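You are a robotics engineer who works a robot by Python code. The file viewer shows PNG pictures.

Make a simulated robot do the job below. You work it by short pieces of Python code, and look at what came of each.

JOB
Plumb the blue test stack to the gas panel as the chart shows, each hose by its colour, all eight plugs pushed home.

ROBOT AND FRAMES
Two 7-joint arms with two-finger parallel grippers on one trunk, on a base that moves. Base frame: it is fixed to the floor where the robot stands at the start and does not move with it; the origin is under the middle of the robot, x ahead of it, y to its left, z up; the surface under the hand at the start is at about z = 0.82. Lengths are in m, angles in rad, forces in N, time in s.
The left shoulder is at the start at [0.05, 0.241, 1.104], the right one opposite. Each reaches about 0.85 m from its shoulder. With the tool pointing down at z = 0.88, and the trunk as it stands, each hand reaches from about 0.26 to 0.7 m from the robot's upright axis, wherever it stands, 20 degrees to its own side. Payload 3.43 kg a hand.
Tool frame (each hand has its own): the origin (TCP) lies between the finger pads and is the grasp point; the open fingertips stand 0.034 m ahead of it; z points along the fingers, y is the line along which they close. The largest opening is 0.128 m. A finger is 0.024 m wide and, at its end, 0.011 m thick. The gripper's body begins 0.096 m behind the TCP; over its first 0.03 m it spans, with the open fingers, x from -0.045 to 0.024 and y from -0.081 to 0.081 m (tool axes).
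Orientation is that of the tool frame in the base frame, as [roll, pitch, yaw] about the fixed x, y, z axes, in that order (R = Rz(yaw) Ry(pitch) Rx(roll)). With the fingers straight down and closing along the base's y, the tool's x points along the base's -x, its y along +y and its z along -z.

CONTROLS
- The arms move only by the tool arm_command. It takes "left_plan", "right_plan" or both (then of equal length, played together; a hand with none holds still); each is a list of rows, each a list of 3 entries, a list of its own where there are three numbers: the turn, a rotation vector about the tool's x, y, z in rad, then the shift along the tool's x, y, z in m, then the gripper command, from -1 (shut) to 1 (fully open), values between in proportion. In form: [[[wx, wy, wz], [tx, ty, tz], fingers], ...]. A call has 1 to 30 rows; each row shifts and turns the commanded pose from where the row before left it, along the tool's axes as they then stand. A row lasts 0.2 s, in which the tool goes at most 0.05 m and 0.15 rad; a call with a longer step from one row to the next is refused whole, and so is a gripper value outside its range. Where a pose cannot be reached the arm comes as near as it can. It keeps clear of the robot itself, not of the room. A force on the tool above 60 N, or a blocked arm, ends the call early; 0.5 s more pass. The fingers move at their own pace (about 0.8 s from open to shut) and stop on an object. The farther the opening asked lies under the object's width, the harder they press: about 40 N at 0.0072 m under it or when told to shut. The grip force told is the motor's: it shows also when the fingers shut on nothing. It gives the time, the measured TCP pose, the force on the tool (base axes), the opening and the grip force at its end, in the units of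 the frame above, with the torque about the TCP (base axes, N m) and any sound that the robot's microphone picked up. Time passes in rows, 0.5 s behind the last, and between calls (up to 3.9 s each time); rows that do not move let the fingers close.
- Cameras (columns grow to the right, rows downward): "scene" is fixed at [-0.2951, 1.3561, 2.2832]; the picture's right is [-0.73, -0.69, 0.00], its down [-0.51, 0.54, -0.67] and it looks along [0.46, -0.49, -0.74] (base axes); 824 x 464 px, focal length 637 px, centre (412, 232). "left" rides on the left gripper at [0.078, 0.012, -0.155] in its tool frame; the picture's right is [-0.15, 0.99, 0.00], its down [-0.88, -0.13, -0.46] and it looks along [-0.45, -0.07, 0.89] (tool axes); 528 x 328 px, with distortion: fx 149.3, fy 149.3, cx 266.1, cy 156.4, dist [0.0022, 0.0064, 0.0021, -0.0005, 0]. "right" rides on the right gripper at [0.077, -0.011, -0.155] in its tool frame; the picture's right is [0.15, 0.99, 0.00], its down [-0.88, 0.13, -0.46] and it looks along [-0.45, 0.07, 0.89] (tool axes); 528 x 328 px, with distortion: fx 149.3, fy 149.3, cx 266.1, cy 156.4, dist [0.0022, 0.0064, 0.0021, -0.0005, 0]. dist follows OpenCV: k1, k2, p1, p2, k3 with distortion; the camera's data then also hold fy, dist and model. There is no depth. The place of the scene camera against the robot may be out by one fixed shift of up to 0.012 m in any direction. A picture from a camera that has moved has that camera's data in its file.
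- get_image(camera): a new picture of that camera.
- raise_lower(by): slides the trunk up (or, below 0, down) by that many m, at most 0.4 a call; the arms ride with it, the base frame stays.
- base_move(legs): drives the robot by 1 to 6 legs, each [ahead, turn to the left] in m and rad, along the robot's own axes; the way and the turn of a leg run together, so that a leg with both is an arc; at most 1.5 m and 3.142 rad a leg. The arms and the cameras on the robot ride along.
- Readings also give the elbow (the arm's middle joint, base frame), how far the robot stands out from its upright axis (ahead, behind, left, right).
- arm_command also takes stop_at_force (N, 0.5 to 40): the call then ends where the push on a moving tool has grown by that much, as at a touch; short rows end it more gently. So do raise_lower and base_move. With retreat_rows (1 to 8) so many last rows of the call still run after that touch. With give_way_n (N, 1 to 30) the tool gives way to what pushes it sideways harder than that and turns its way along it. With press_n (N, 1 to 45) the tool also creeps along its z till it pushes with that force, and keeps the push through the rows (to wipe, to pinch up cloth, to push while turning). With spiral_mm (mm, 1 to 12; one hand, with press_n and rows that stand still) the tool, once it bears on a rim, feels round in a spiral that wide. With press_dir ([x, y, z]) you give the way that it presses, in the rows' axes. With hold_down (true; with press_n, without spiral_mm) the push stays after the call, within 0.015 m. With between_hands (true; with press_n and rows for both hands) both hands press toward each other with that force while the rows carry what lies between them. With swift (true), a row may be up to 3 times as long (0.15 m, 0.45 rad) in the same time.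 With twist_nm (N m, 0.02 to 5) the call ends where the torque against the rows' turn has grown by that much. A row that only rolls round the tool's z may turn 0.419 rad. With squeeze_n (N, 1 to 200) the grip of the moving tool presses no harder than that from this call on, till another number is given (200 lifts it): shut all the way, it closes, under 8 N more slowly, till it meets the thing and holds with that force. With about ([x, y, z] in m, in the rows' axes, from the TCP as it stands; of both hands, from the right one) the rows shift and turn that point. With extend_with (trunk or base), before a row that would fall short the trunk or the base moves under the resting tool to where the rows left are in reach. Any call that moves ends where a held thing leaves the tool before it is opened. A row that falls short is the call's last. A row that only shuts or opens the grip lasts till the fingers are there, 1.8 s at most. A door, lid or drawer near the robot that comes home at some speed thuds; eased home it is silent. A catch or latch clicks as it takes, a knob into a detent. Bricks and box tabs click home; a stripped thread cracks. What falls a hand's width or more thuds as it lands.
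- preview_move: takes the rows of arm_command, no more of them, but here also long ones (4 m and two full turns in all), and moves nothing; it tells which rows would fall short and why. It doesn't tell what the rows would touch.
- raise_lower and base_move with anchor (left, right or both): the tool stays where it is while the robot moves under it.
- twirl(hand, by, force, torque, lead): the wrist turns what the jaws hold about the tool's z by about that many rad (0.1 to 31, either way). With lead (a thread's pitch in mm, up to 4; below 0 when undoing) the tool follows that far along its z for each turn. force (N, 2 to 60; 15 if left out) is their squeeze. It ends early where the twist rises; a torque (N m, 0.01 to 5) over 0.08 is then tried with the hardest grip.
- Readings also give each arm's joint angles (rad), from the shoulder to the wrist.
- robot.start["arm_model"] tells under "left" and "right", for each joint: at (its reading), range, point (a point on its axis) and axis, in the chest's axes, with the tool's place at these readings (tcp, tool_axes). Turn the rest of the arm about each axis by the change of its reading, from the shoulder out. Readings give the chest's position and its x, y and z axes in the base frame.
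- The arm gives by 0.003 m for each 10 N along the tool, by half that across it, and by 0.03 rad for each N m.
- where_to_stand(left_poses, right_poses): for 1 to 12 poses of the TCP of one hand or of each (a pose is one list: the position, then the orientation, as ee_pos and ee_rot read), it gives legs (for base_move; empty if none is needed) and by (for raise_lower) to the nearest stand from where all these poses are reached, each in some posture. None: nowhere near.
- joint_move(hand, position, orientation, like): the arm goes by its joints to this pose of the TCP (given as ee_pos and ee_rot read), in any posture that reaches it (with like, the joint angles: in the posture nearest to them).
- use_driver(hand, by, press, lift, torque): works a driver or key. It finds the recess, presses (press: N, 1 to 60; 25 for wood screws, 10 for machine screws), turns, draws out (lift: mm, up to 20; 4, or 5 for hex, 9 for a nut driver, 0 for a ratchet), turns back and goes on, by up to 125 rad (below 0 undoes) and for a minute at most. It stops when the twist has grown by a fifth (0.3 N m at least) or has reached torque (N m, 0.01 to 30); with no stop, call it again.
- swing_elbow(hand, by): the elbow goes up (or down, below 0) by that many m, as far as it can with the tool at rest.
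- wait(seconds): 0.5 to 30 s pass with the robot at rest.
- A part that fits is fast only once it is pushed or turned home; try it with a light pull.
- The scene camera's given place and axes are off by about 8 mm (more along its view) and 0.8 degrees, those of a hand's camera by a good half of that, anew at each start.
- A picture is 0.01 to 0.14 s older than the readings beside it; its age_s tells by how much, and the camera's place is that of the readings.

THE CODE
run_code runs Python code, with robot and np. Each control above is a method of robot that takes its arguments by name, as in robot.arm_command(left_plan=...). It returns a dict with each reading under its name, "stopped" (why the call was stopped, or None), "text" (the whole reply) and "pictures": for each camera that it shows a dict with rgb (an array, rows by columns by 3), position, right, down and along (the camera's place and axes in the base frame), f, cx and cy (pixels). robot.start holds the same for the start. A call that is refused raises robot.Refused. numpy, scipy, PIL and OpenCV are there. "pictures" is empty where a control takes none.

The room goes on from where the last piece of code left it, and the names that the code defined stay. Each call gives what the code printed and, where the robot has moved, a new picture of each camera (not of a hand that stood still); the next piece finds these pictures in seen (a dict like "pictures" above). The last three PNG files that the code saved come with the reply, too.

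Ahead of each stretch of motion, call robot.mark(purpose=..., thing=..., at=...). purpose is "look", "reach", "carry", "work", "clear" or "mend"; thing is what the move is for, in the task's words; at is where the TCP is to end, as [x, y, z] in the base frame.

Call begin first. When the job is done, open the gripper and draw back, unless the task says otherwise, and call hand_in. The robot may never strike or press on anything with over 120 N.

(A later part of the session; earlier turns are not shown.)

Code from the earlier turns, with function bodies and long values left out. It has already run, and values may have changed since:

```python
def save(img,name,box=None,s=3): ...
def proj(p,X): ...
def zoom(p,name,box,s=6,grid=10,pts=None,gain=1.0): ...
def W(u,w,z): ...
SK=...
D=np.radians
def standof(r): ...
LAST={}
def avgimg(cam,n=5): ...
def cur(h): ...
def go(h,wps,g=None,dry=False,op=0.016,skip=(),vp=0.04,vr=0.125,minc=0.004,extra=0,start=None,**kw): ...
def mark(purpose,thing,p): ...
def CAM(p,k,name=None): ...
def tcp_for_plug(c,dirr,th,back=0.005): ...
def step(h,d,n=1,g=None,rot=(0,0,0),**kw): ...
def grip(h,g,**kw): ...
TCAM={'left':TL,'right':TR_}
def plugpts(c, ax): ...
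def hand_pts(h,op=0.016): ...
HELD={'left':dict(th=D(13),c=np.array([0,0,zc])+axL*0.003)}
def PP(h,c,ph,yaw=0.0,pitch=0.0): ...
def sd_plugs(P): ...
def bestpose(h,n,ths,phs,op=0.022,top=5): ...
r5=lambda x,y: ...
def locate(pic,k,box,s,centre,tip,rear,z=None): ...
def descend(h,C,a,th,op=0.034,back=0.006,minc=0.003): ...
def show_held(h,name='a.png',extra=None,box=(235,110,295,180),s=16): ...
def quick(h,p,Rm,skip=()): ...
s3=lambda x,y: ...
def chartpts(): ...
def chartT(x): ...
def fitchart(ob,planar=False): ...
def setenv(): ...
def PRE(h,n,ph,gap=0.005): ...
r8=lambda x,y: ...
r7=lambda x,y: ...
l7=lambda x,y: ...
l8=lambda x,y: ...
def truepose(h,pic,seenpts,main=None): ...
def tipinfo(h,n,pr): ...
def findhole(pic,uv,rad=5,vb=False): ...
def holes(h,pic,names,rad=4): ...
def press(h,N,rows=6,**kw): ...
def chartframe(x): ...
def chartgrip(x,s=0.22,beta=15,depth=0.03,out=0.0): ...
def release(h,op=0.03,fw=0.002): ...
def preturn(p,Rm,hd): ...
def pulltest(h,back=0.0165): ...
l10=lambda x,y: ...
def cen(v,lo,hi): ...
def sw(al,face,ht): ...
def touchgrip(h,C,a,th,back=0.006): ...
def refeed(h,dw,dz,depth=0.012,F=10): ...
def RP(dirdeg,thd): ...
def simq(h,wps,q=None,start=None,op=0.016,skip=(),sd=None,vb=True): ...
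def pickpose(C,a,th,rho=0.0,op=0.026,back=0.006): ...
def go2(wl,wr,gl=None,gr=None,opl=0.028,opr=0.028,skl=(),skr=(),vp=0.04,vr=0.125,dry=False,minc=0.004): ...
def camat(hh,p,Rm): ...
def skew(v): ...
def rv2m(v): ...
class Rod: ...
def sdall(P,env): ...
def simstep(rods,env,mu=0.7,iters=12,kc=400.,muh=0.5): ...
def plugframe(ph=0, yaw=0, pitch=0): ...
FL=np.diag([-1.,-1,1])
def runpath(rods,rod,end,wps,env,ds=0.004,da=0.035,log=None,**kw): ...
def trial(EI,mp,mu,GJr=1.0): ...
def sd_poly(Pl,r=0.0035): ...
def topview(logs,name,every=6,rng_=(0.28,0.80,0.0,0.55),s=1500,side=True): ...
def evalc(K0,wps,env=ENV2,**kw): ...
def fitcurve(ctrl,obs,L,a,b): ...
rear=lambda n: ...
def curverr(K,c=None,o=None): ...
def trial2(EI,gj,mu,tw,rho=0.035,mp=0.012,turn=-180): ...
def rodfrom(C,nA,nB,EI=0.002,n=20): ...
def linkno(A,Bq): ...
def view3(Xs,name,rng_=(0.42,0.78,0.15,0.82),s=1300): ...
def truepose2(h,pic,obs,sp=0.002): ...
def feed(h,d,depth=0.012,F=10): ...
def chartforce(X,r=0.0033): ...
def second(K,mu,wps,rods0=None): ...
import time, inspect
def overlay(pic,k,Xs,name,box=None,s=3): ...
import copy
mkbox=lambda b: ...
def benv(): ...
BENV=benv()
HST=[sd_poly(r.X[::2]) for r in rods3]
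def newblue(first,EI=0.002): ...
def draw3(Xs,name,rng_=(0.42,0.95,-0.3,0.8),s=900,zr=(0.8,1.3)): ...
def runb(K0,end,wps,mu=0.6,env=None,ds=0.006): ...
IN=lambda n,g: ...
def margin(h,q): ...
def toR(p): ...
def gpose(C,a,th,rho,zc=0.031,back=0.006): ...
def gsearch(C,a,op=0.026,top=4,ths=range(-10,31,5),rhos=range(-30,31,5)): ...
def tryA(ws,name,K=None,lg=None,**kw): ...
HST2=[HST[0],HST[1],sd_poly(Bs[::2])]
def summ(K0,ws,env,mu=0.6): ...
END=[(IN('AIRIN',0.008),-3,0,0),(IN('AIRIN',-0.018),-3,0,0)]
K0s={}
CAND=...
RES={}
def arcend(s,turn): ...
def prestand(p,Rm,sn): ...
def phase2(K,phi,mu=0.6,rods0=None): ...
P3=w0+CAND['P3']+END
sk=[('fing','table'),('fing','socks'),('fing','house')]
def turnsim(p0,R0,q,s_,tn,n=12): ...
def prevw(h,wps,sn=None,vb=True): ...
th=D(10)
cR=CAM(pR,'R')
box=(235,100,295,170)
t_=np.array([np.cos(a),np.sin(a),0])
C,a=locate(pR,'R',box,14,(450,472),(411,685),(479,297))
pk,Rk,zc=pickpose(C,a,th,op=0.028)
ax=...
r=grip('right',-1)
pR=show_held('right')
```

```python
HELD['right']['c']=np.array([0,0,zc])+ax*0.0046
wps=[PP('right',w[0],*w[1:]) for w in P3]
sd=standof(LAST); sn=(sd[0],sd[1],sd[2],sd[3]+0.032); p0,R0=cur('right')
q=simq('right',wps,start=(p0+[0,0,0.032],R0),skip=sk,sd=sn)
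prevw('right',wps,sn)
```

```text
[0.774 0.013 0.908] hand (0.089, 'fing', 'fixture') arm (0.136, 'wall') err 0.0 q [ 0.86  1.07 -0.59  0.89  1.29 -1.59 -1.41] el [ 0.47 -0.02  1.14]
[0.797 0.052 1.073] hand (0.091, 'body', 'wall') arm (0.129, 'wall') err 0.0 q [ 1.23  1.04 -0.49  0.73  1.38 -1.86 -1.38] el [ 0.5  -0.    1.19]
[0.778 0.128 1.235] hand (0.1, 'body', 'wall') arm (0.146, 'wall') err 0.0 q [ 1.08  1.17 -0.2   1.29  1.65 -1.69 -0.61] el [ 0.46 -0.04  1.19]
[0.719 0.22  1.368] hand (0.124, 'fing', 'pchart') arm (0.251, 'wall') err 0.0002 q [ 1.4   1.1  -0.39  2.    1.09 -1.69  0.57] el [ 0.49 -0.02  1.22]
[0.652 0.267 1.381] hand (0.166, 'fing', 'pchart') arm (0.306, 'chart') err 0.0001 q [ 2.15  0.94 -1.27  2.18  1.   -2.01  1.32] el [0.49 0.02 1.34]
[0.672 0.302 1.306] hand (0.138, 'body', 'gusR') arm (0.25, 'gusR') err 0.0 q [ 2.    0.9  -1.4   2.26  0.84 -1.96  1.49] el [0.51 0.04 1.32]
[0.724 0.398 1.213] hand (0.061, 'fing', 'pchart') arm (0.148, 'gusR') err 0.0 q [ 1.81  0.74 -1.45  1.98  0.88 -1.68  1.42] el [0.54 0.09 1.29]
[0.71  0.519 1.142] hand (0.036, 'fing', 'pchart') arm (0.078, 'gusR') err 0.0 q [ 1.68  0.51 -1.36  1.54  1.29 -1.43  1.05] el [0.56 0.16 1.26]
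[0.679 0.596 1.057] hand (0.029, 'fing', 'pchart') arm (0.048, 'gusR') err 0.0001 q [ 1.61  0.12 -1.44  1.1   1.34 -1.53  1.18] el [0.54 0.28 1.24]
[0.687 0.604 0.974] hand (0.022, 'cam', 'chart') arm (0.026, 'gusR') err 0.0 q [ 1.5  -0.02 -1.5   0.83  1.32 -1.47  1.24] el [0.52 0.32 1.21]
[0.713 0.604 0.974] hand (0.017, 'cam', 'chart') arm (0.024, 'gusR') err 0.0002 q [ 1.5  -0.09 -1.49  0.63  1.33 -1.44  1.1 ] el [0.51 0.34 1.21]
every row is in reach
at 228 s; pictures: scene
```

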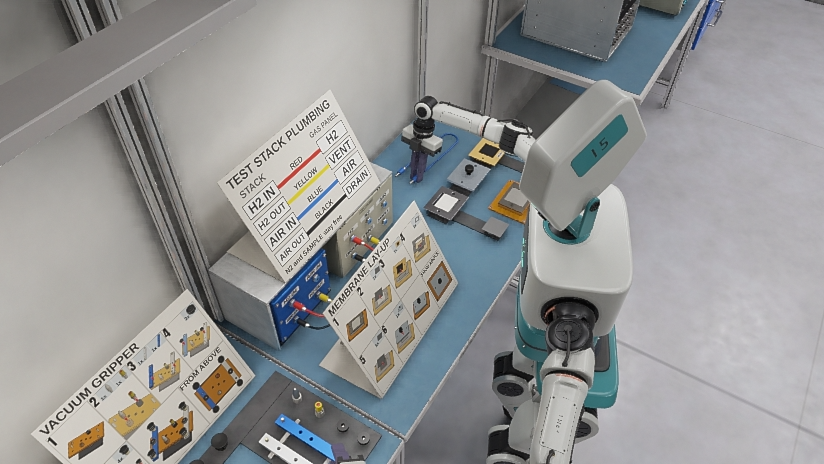

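```python
mark('carry','blue hose plug to stack AIR IN',wps[-2][0])
r=go('right',wps[:5],skip=sk,vp=0.035,vr=0.12)
pS=avgimg('scene'); pR=avgimg('right')
Kc,_=summ(K0s[0.0022],CAND['P3'][:2],BENV+HST2)
overlay(pS,'S',[Kc.X[::2]],'a.png',(300,40,500,260),5)
```

```text
n 23 hand (0.0783, 'fing', 'fixture', 0) arm (0.13, 'wall', 5) ikerr 0.0001 q [ 2.22  0.9  -1.28  2.09  1.03 -2.01  1.26] el [0.48 0.02 1.33]
| right joints allow a turn about the tool's z of: [1.745, -4.363]
t 232.6 stand [0.112  0.3834 0.38   1.1967]
right p [0.6484 0.2656 1.38  ] F [-0.3 -0.3 -1. ] M [ 0.03 -0.01 -0.04] w 0.0145 g 39.9 q [ 2.22  0.91 -1.26  2.11  1.03 -2.01  1.26] el [0.482 0.019 1.324]
err [-3.1 -1.9 -0.6] mm [ 0.08 -0.37  0.24] deg
  b1 [0.648 0.199 0.88 ] [ 0.04 -0.3  -0.95] mid [0.633 0.338 1.114] plate 0.025 board 0.037 cf 0.0
at 233 s; pictures: scene, right, a.png
```

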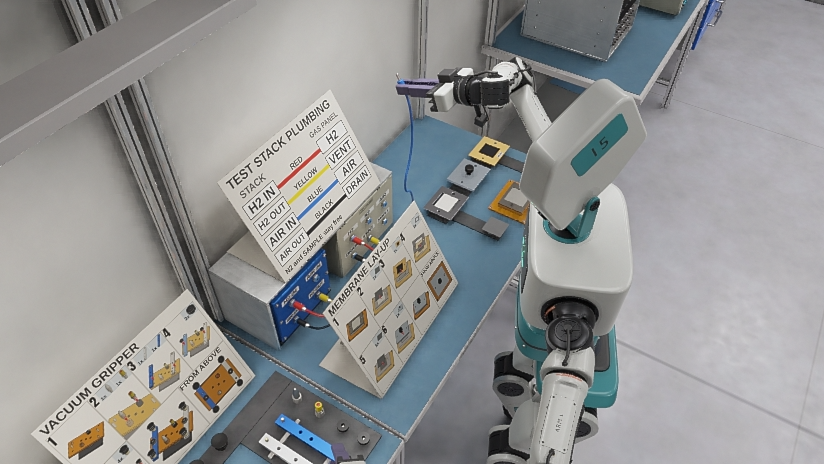

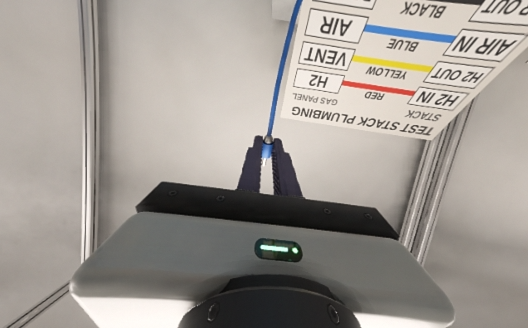

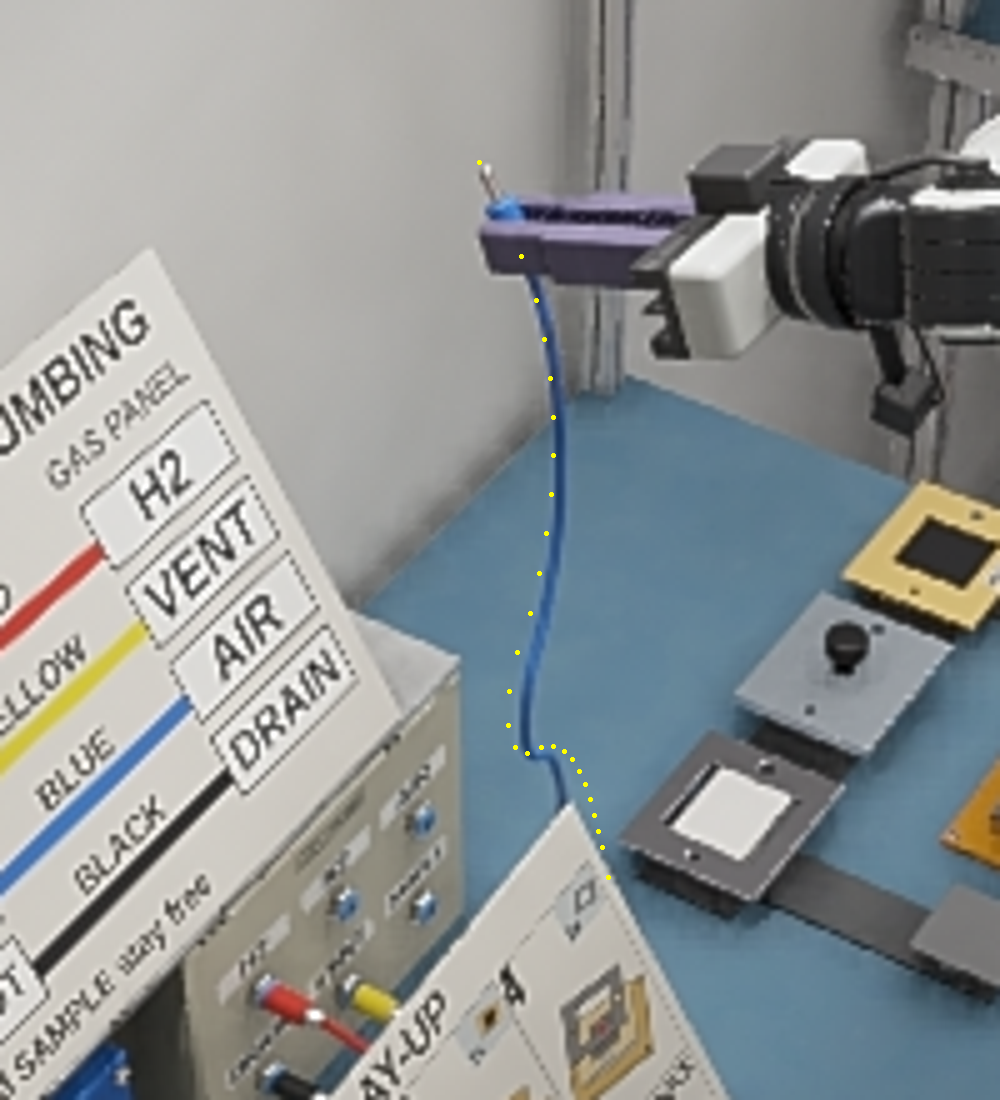

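```python
t0=time.time()
def soften(K0,EI):
    K=copy.deepcopy(K0); K.k=np.array([EI,EI,EI])/K.l[1]
    p,Rm=cur('right'); c=p+Rm@HELD['right']['c']; F=plugframe(0,-5,-60); K.tA=(c+F[:,0]*0.031,F@FL)
    for i in range(25): simstep([K],BENV)
    return K
Ks=[soften(Kc,e) for e in (0.0017,0.0013,0.001)]
for K in Ks: print(np.round(K.X[-1],3),np.round(K.X[len(K.X)//2],3))
overlay(pS,'S',[K.X[::2] for K in Ks],'a.png',(380,70,450,220),8)
pL3=avgimg('left'); overlay(pL3,'L',[K.X[::2] for K in Ks],'b.png',(0,0,240,150),6)
print(time.time()-t0)
```

```text
[0.637 0.211 0.834] [0.636 0.333 1.111]
[0.641 0.224 0.822] [0.643 0.325 1.108]
[0.645 0.22  0.822] [0.643 0.324 1.107]
5.469832181930542
at 233 s; pictures: a.png, b.png
```

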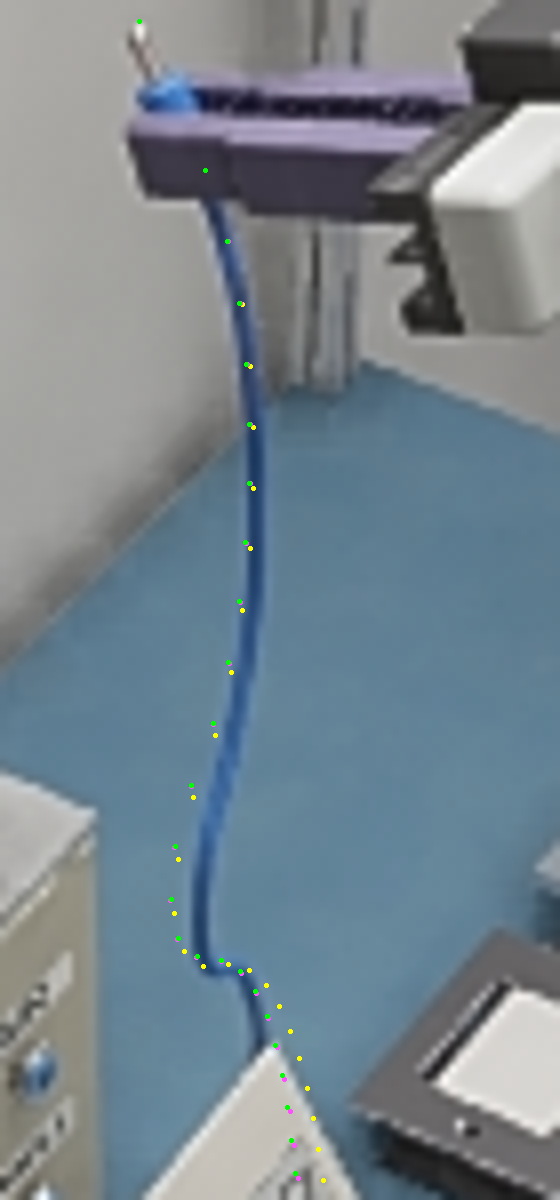

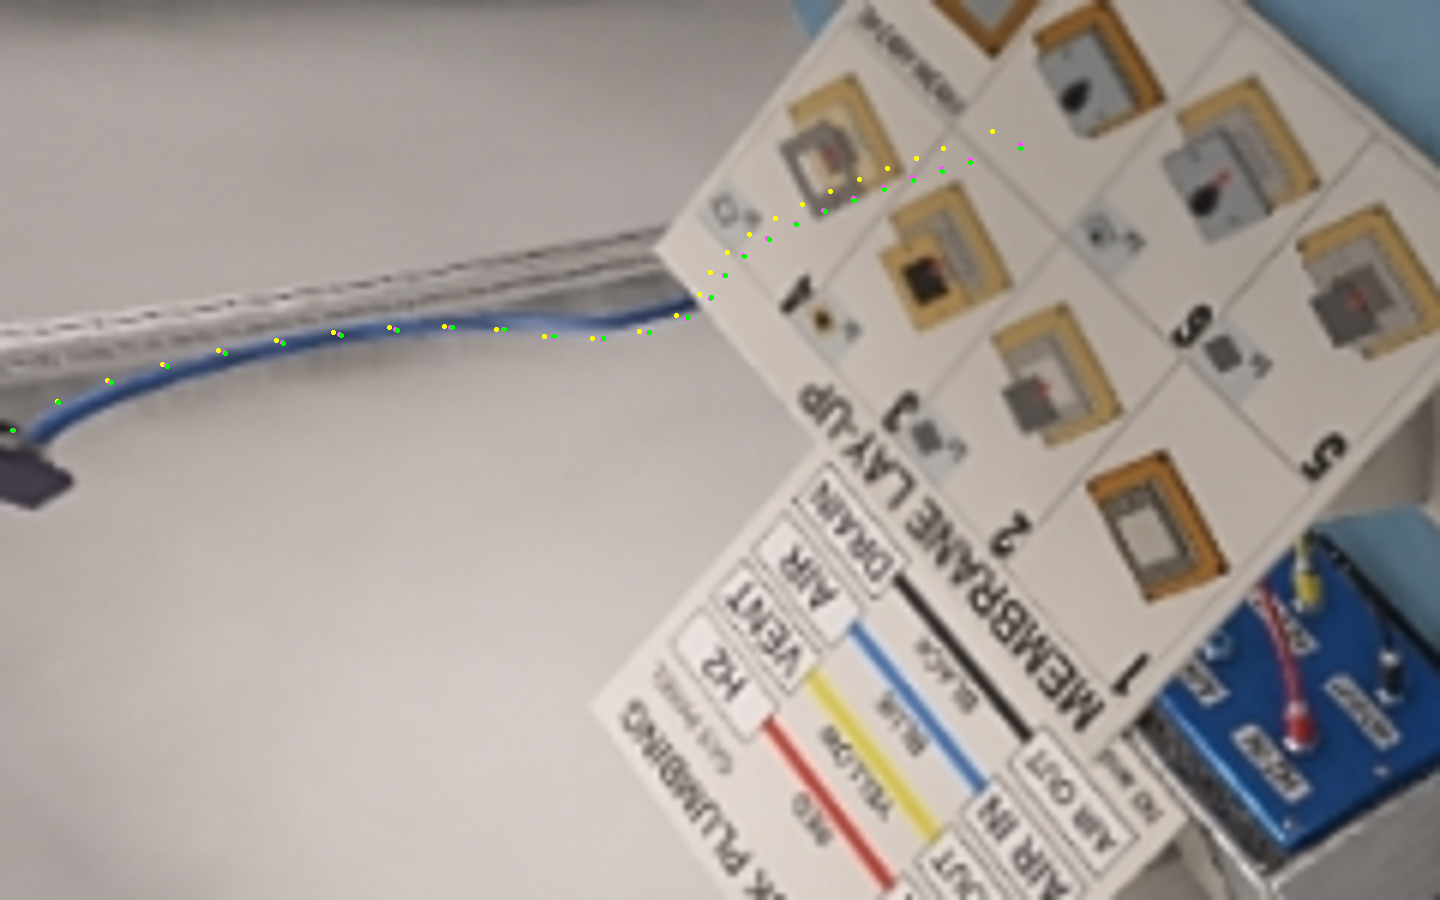

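```python
t0=time.time()
V={'a':CAND['P3'][2:],
   'b':[((0.71,0.285,1.29),0,0,-60),((0.755,0.37,1.18),0,10,-45),((0.73,0.50,1.11),-10,25,-22),((0.69,0.595,1.03),-5,10,-5)]}
for n,ws in V.items():
    print(n)
    for i,(K,H_,mu) in enumerate(((Ks[1],HST2,0.6),(Ks[0],HST,0.7))):
        RES[n,i]=summ(K,ws+END,BENV+H_,mu)
print(time.time()-t0)
draw3([l[0] for l in RES['a',0][1][::10]]+[RES['a',0][0].X],'a.png',rng_=(0.42,0.85,0.0,0.8),zr=(0.8,1.42))
draw3([l[0] for l in RES['b',0][1][::10]]+[RES['b',0][0].X],'b.png',rng_=(0.42,0.85,0.0,0.8),zr=(0.8,1.42))
```

```text
a
  b1 [0.644 0.255 0.839] [-0.15 -0.81 -0.57] mid [0.695 0.475 0.927] plate 0.076 board 0.032 cf 0.0
  b1 [0.655 0.276 0.844] [-0.19 -0.68 -0.71] mid [0.661 0.488 0.956] plate 0.064 board 0.023 cf 0.0
b
  b1 [0.638 0.259 0.834] [-0.02 -0.91 -0.41] mid [0.734 0.447 0.926] plate 0.075 board 0.042 cf 0.0
  b1 [0.621 0.271 0.837] [ 0.08 -0.86 -0.5 ] mid [0.71  0.441 0.938] plate 0.064 board 0.039 cf 0.0
22.758609533309937
at 233 s; pictures: a.png, b.png
```

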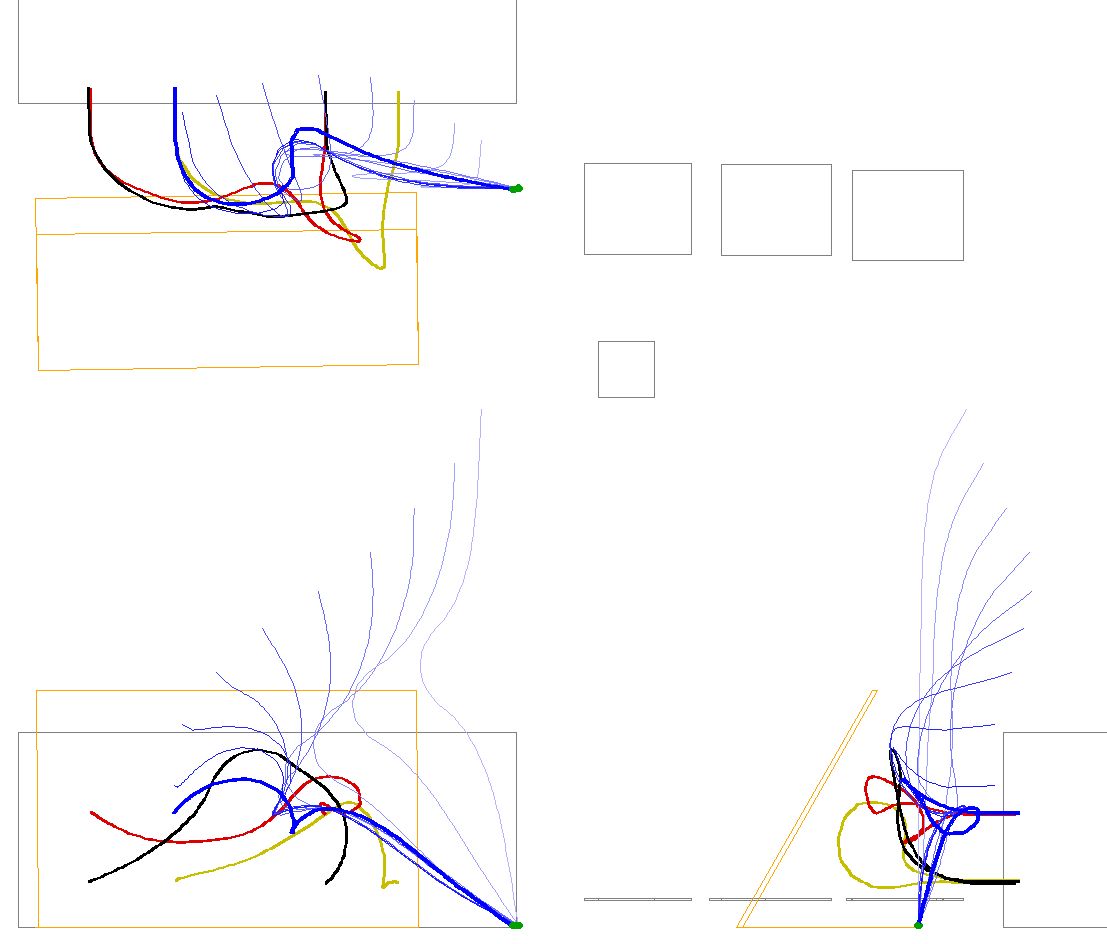

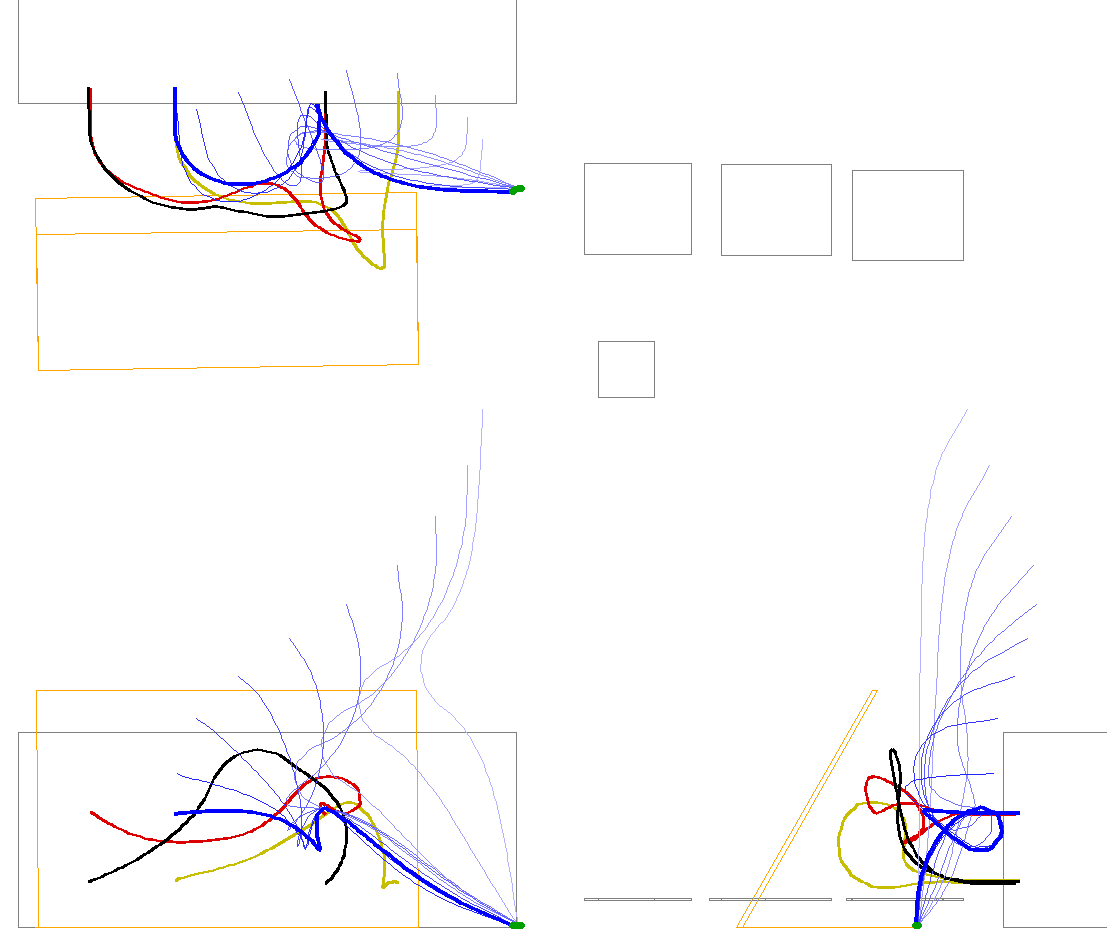

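```python
r=go('right',wps[5:9],skip=sk,vp=0.032,vr=0.11)
pS=avgimg('scene'); pR=avgimg('right'); pL3=avgimg('left')
save(pR['rgb'],'a.png',s=3); zoom(pS,'b.png',(240,140,480,370),5,gain=1.2); zoom(pL3,'c.png',(80,0,290,180),6,gain=1.2)
```

```text
n 18 hand (0.0299, 'fing', 'pchart', 15) arm (0.046, 'gusR', 17) ikerr 0.0 q [ 1.66  0.1  -1.42  1.07  1.37 -1.57  1.16] el [0.54 0.28 1.23]
| right joints allow a turn about the tool's z of: [1.745, -4.014]
t 236.9 stand [0.1117 0.3844 0.38   1.1907]
right p [0.6757 0.5978 1.0564] F [0.6 0.6 0.4] M [-0.04  0.02 -0.01] w 0.0145 g 39.6 q [ 1.73  0.1  -1.52  1.06  1.48 -1.53  1.17] el [0.534 0.279 1.241]
err [-3.1  2.2 -0.1] mm [-0.1   0.16 -0.21] deg
at 237 s; pictures: scene, right, a.png, b.png, c.png
```

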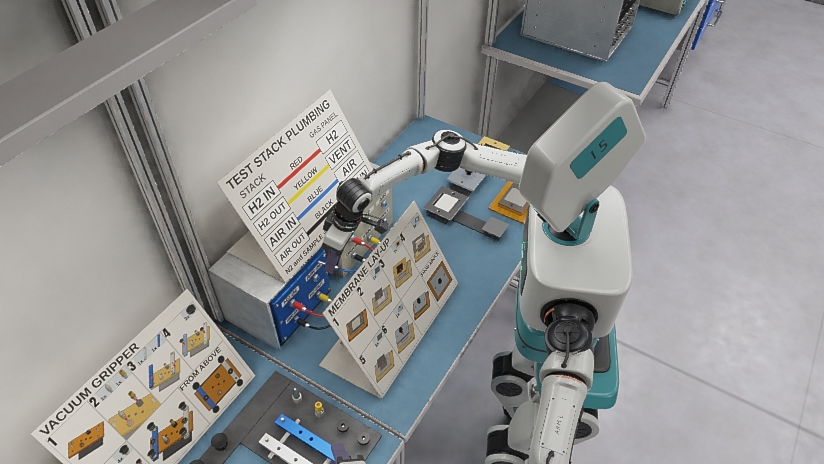

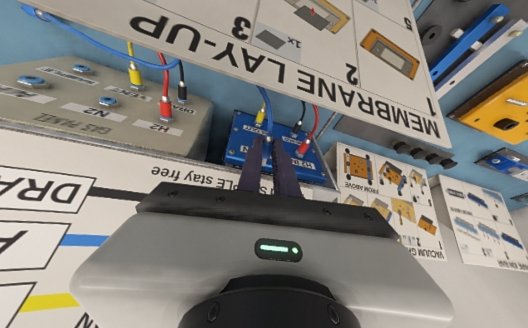

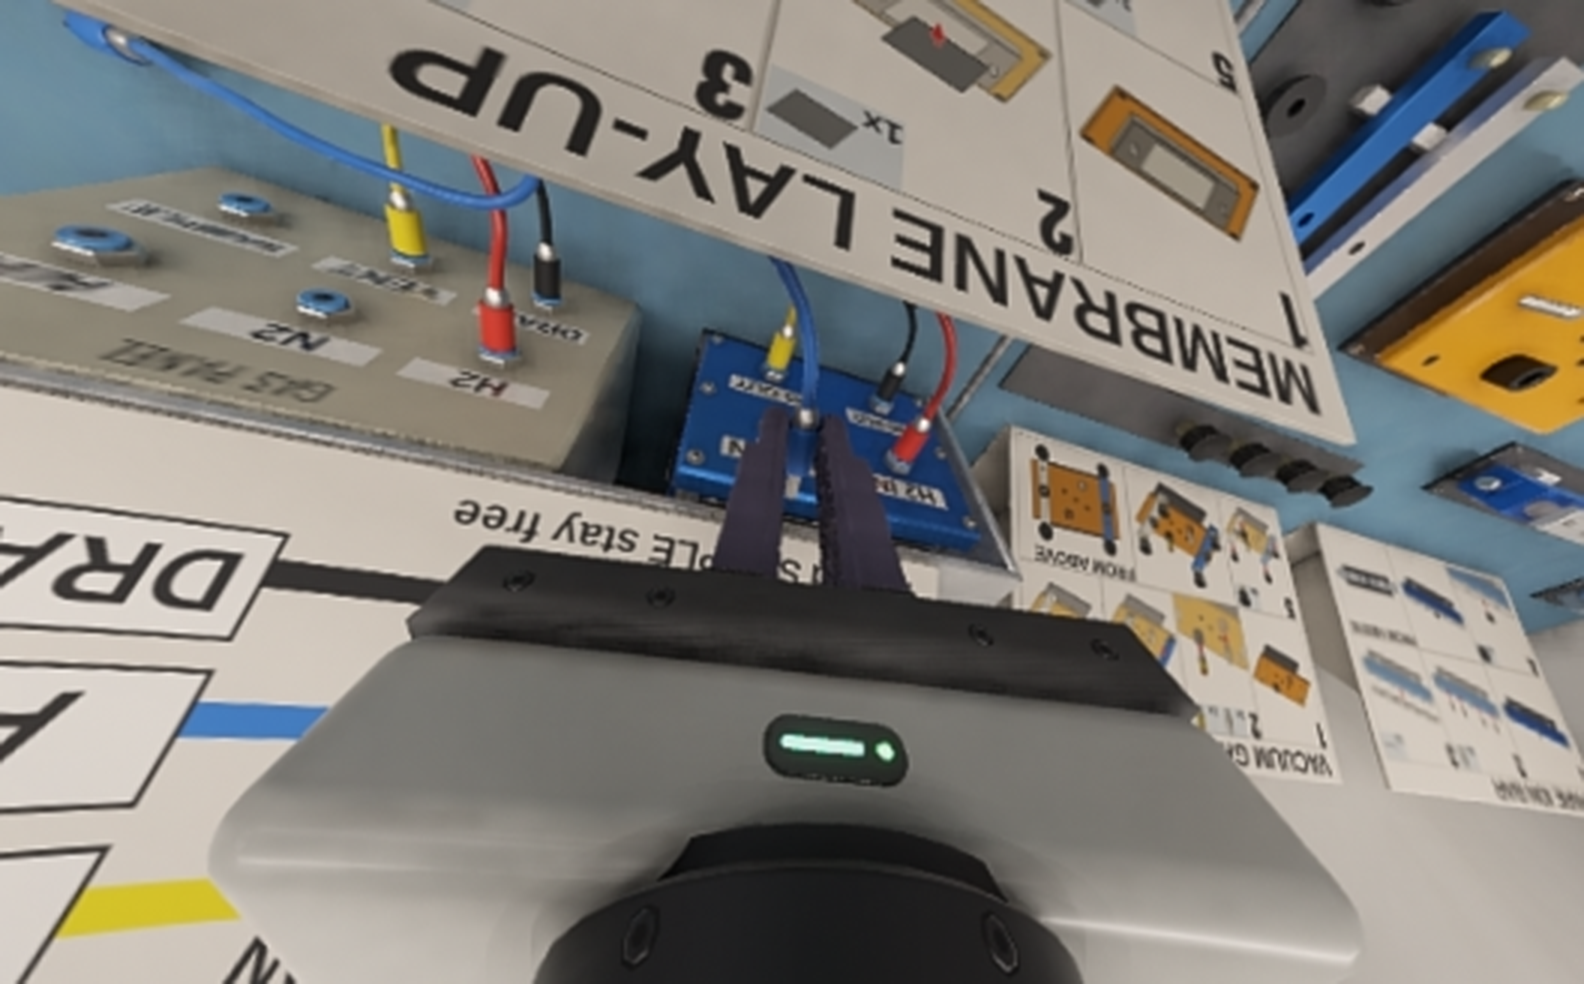

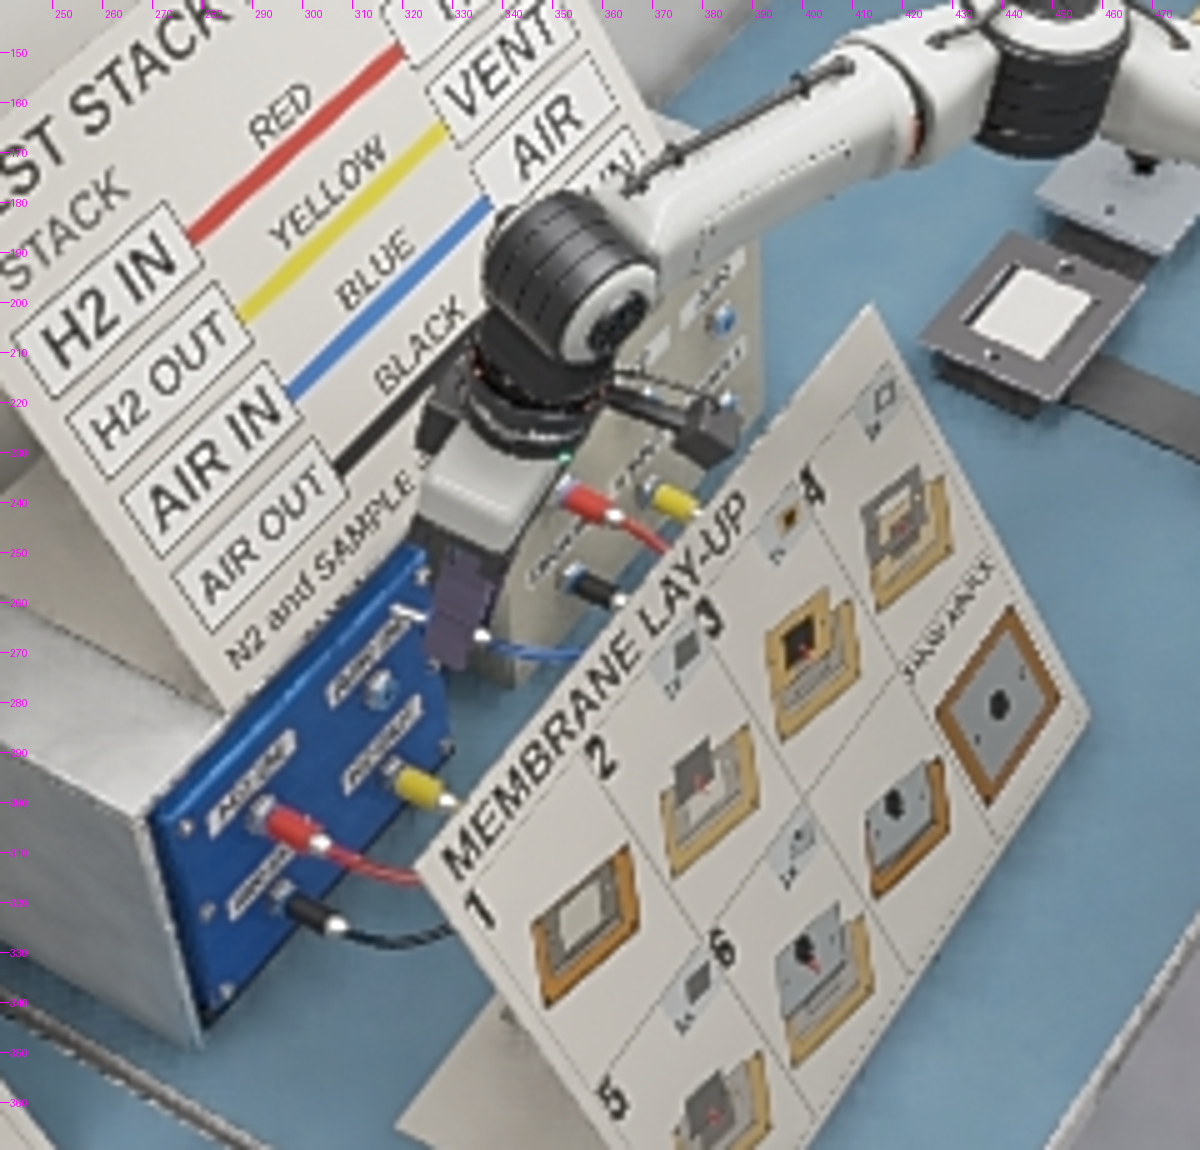

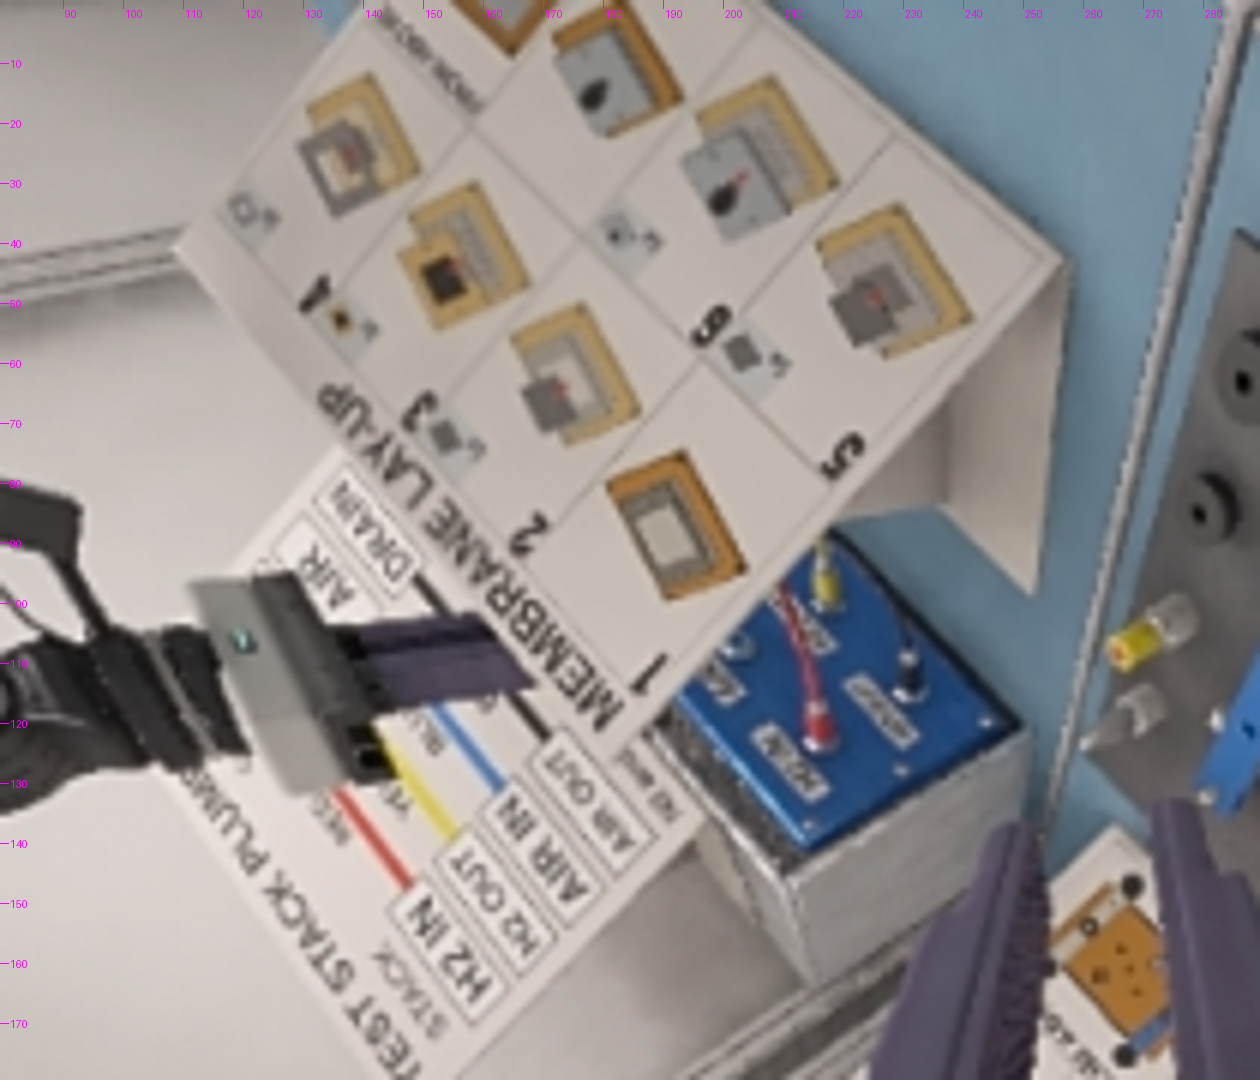

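```python
cR=CAM(pR,'R')
pts=[SK[n] for n in ('N2','AIR','SAMPLE')]+[SK[n]-[0.031,0,0] for n in ('H2','DRAIN','VENT','SR','SL','H2IN')]
uv=proj(cR,np.array([W(*p) for p in pts])); print(np.round(uv,1))
zoom(pR,'a.png',(10,45,200,130),8,pts=uv,gain=1.2)
zoom(pR,'b.png',(220,95,335,185),12,pts=list(uv)+list(proj(TCAM['right'],np.array(plugpts(HELD['right']['c'],ax)))),gain=1.3)
```

```text
[[106.6  97.6]
 [ 30.1  77.7]
 [ 80.9  66. ]
 [163.6  95.3]
 [181.6  80.6]
 [132.2  64.8]
 [262.6 108.7]
 [300.2 120.4]
 [308.  138.9]]
at 237 s; pictures: a.png, b.png
```

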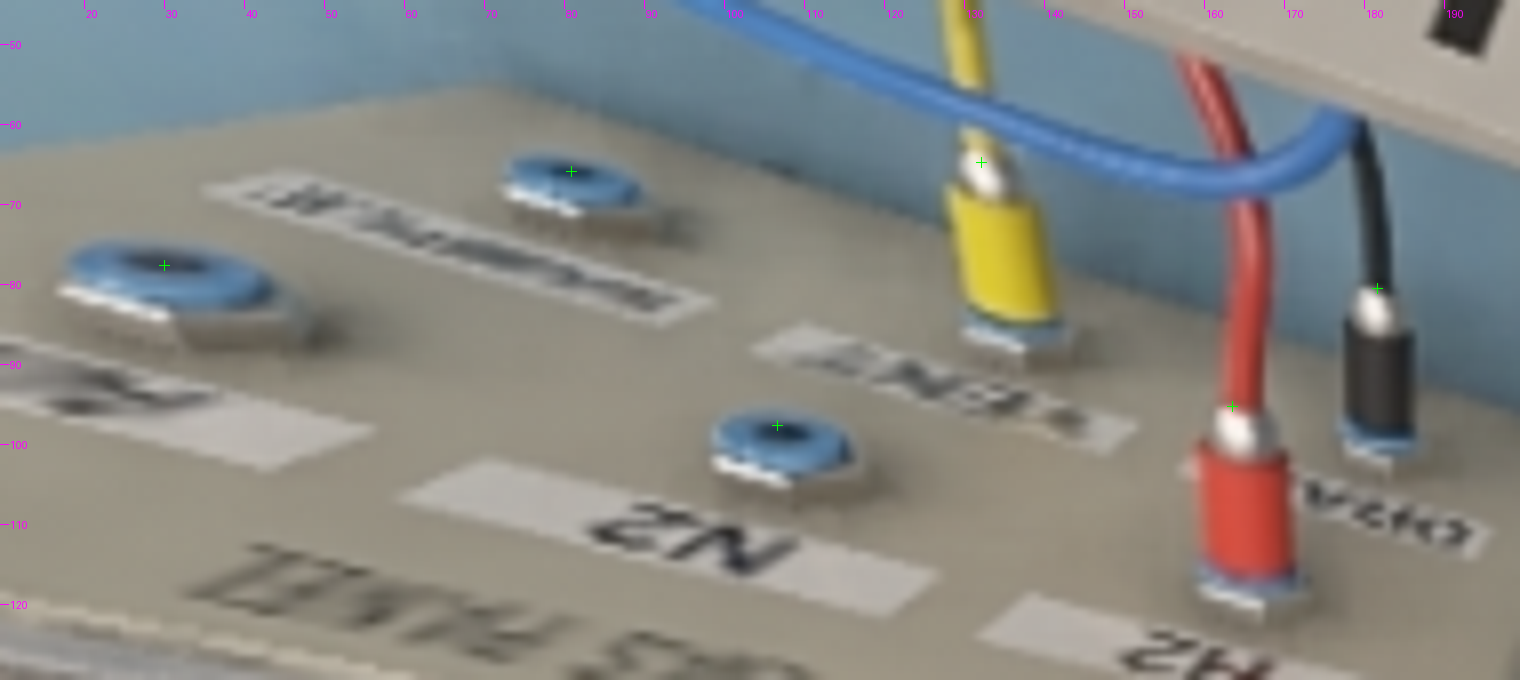

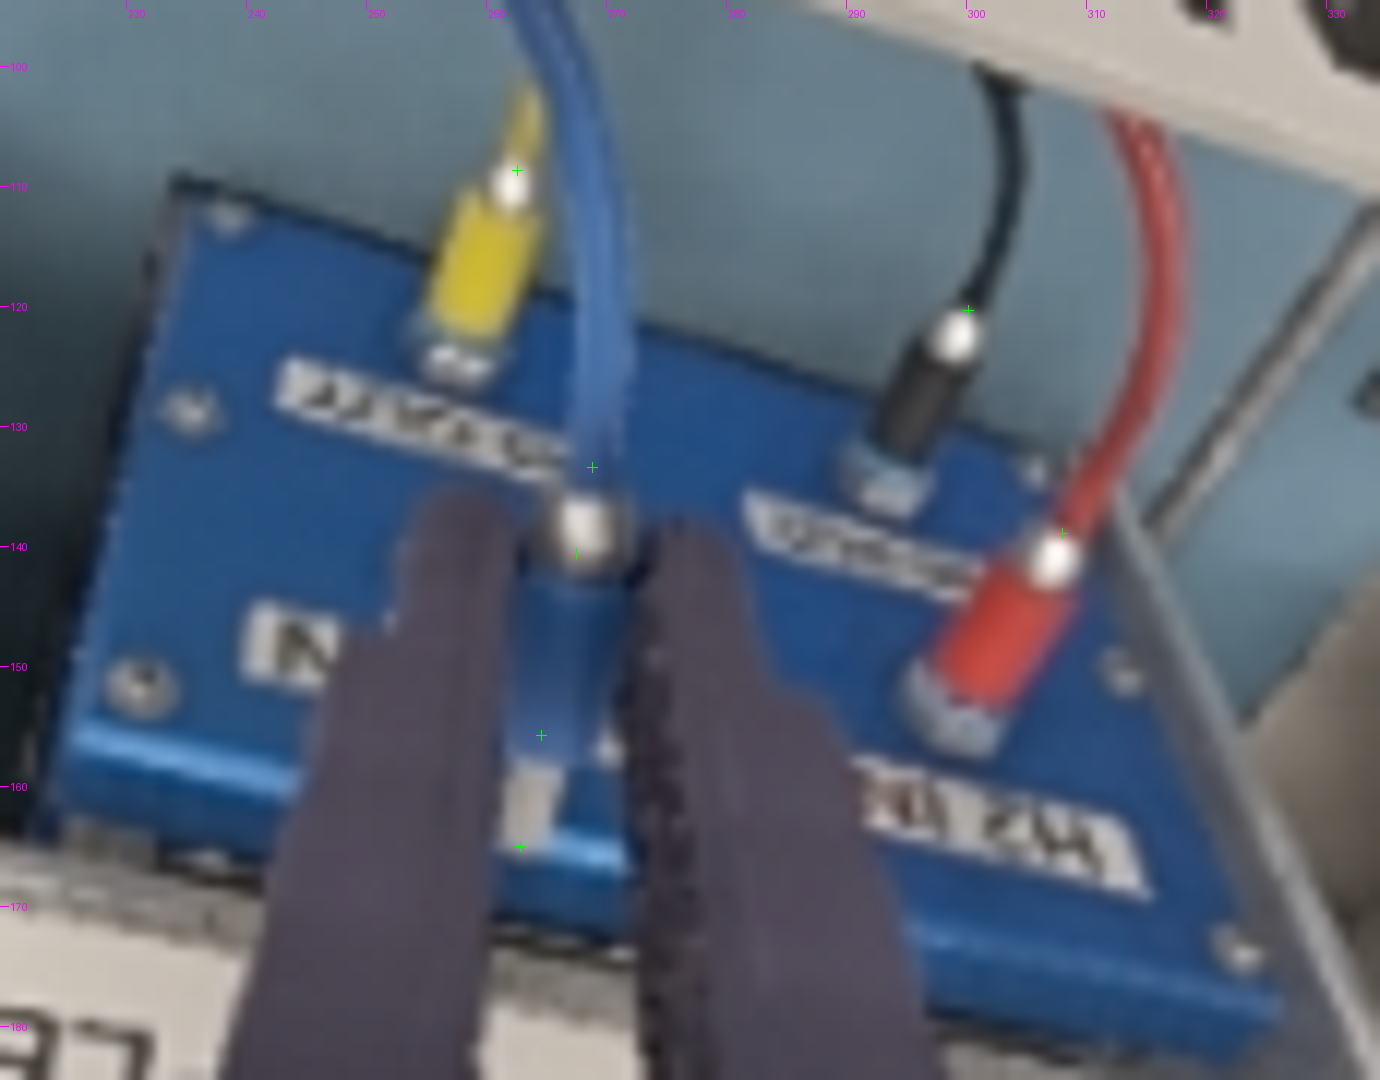

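```python
p,Rm=PRE('right','AIRIN',-3,0.008); p=p+[0,0,0.0015]
w_=[PP('right',(0.688,0.605,0.985),-4,3,-1),(p,Rm)]
r=go('right',w_,skip=sk,vp=0.022,vr=0.08)
pR=show_held('right',extra=[SK['AIRIN']]+[SK[n]-[0.030,0,0] for n in ('SR','SL','H2IN')],box=(225,100,345,200),s=11)
pS=avgimg('scene'); cS=CAM(pS,'S'); p,Rm=cur('right'); tip=p+Rm@(HELD['right']['c']+ax*0.031)
zoom(pS,'b.png',(295,255,345,300),20,gain=1.3,pts=proj(cS,np.array([W(*SK['AIRIN']),W(*tip)])))
cR=CAM(pR,'R'); pts=[SK[n] for n in ('N2','AIR','SAMPLE')]+[SK[n]-[0.030,0,0] for n in ('H2','DRAIN','VENT')]
uv=proj(cR,np.array([W(*p_) for p_ in pts])); print(np.round(uv,1))
zoom(pR,'c.png',(0,70,200,190),7,pts=uv,gain=1.2)
```

```text
n 5 hand (0.0235, 'cam', 'chart', 4) arm (0.026, 'gusR', 4) ikerr 0.0002 q [ 1.61 -0.01 -1.58  0.84  1.45 -1.48  1.24] el [0.53 0.32 1.2 ]
| right joints allow a turn about the tool's z of: [1.745, -4.189]
t 238.5 stand [0.1131 0.384  0.38   1.187 ]
right p [0.6874 0.6035 0.9752] F [ 0.1  0.7 -0.3] M [ 0.01 -0.02  0.01] w 0.0145 g 40.5 q [ 1.62 -0.01 -1.59  0.84  1.48 -1.48  1.23] el [0.526 0.312 1.202]
err [ 0.8 -0.9  0.1] mm [0.31 0.01 0.27] deg
[[ 76.8 145.6]
 [ -8.  137.3]
 [ 64.2 113.9]
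 [137.3 133.8]
 [167.2 111.6]
 [112.8 103.9]]
at 239 s; pictures: scene, right, a.png, b.png, c.png
```

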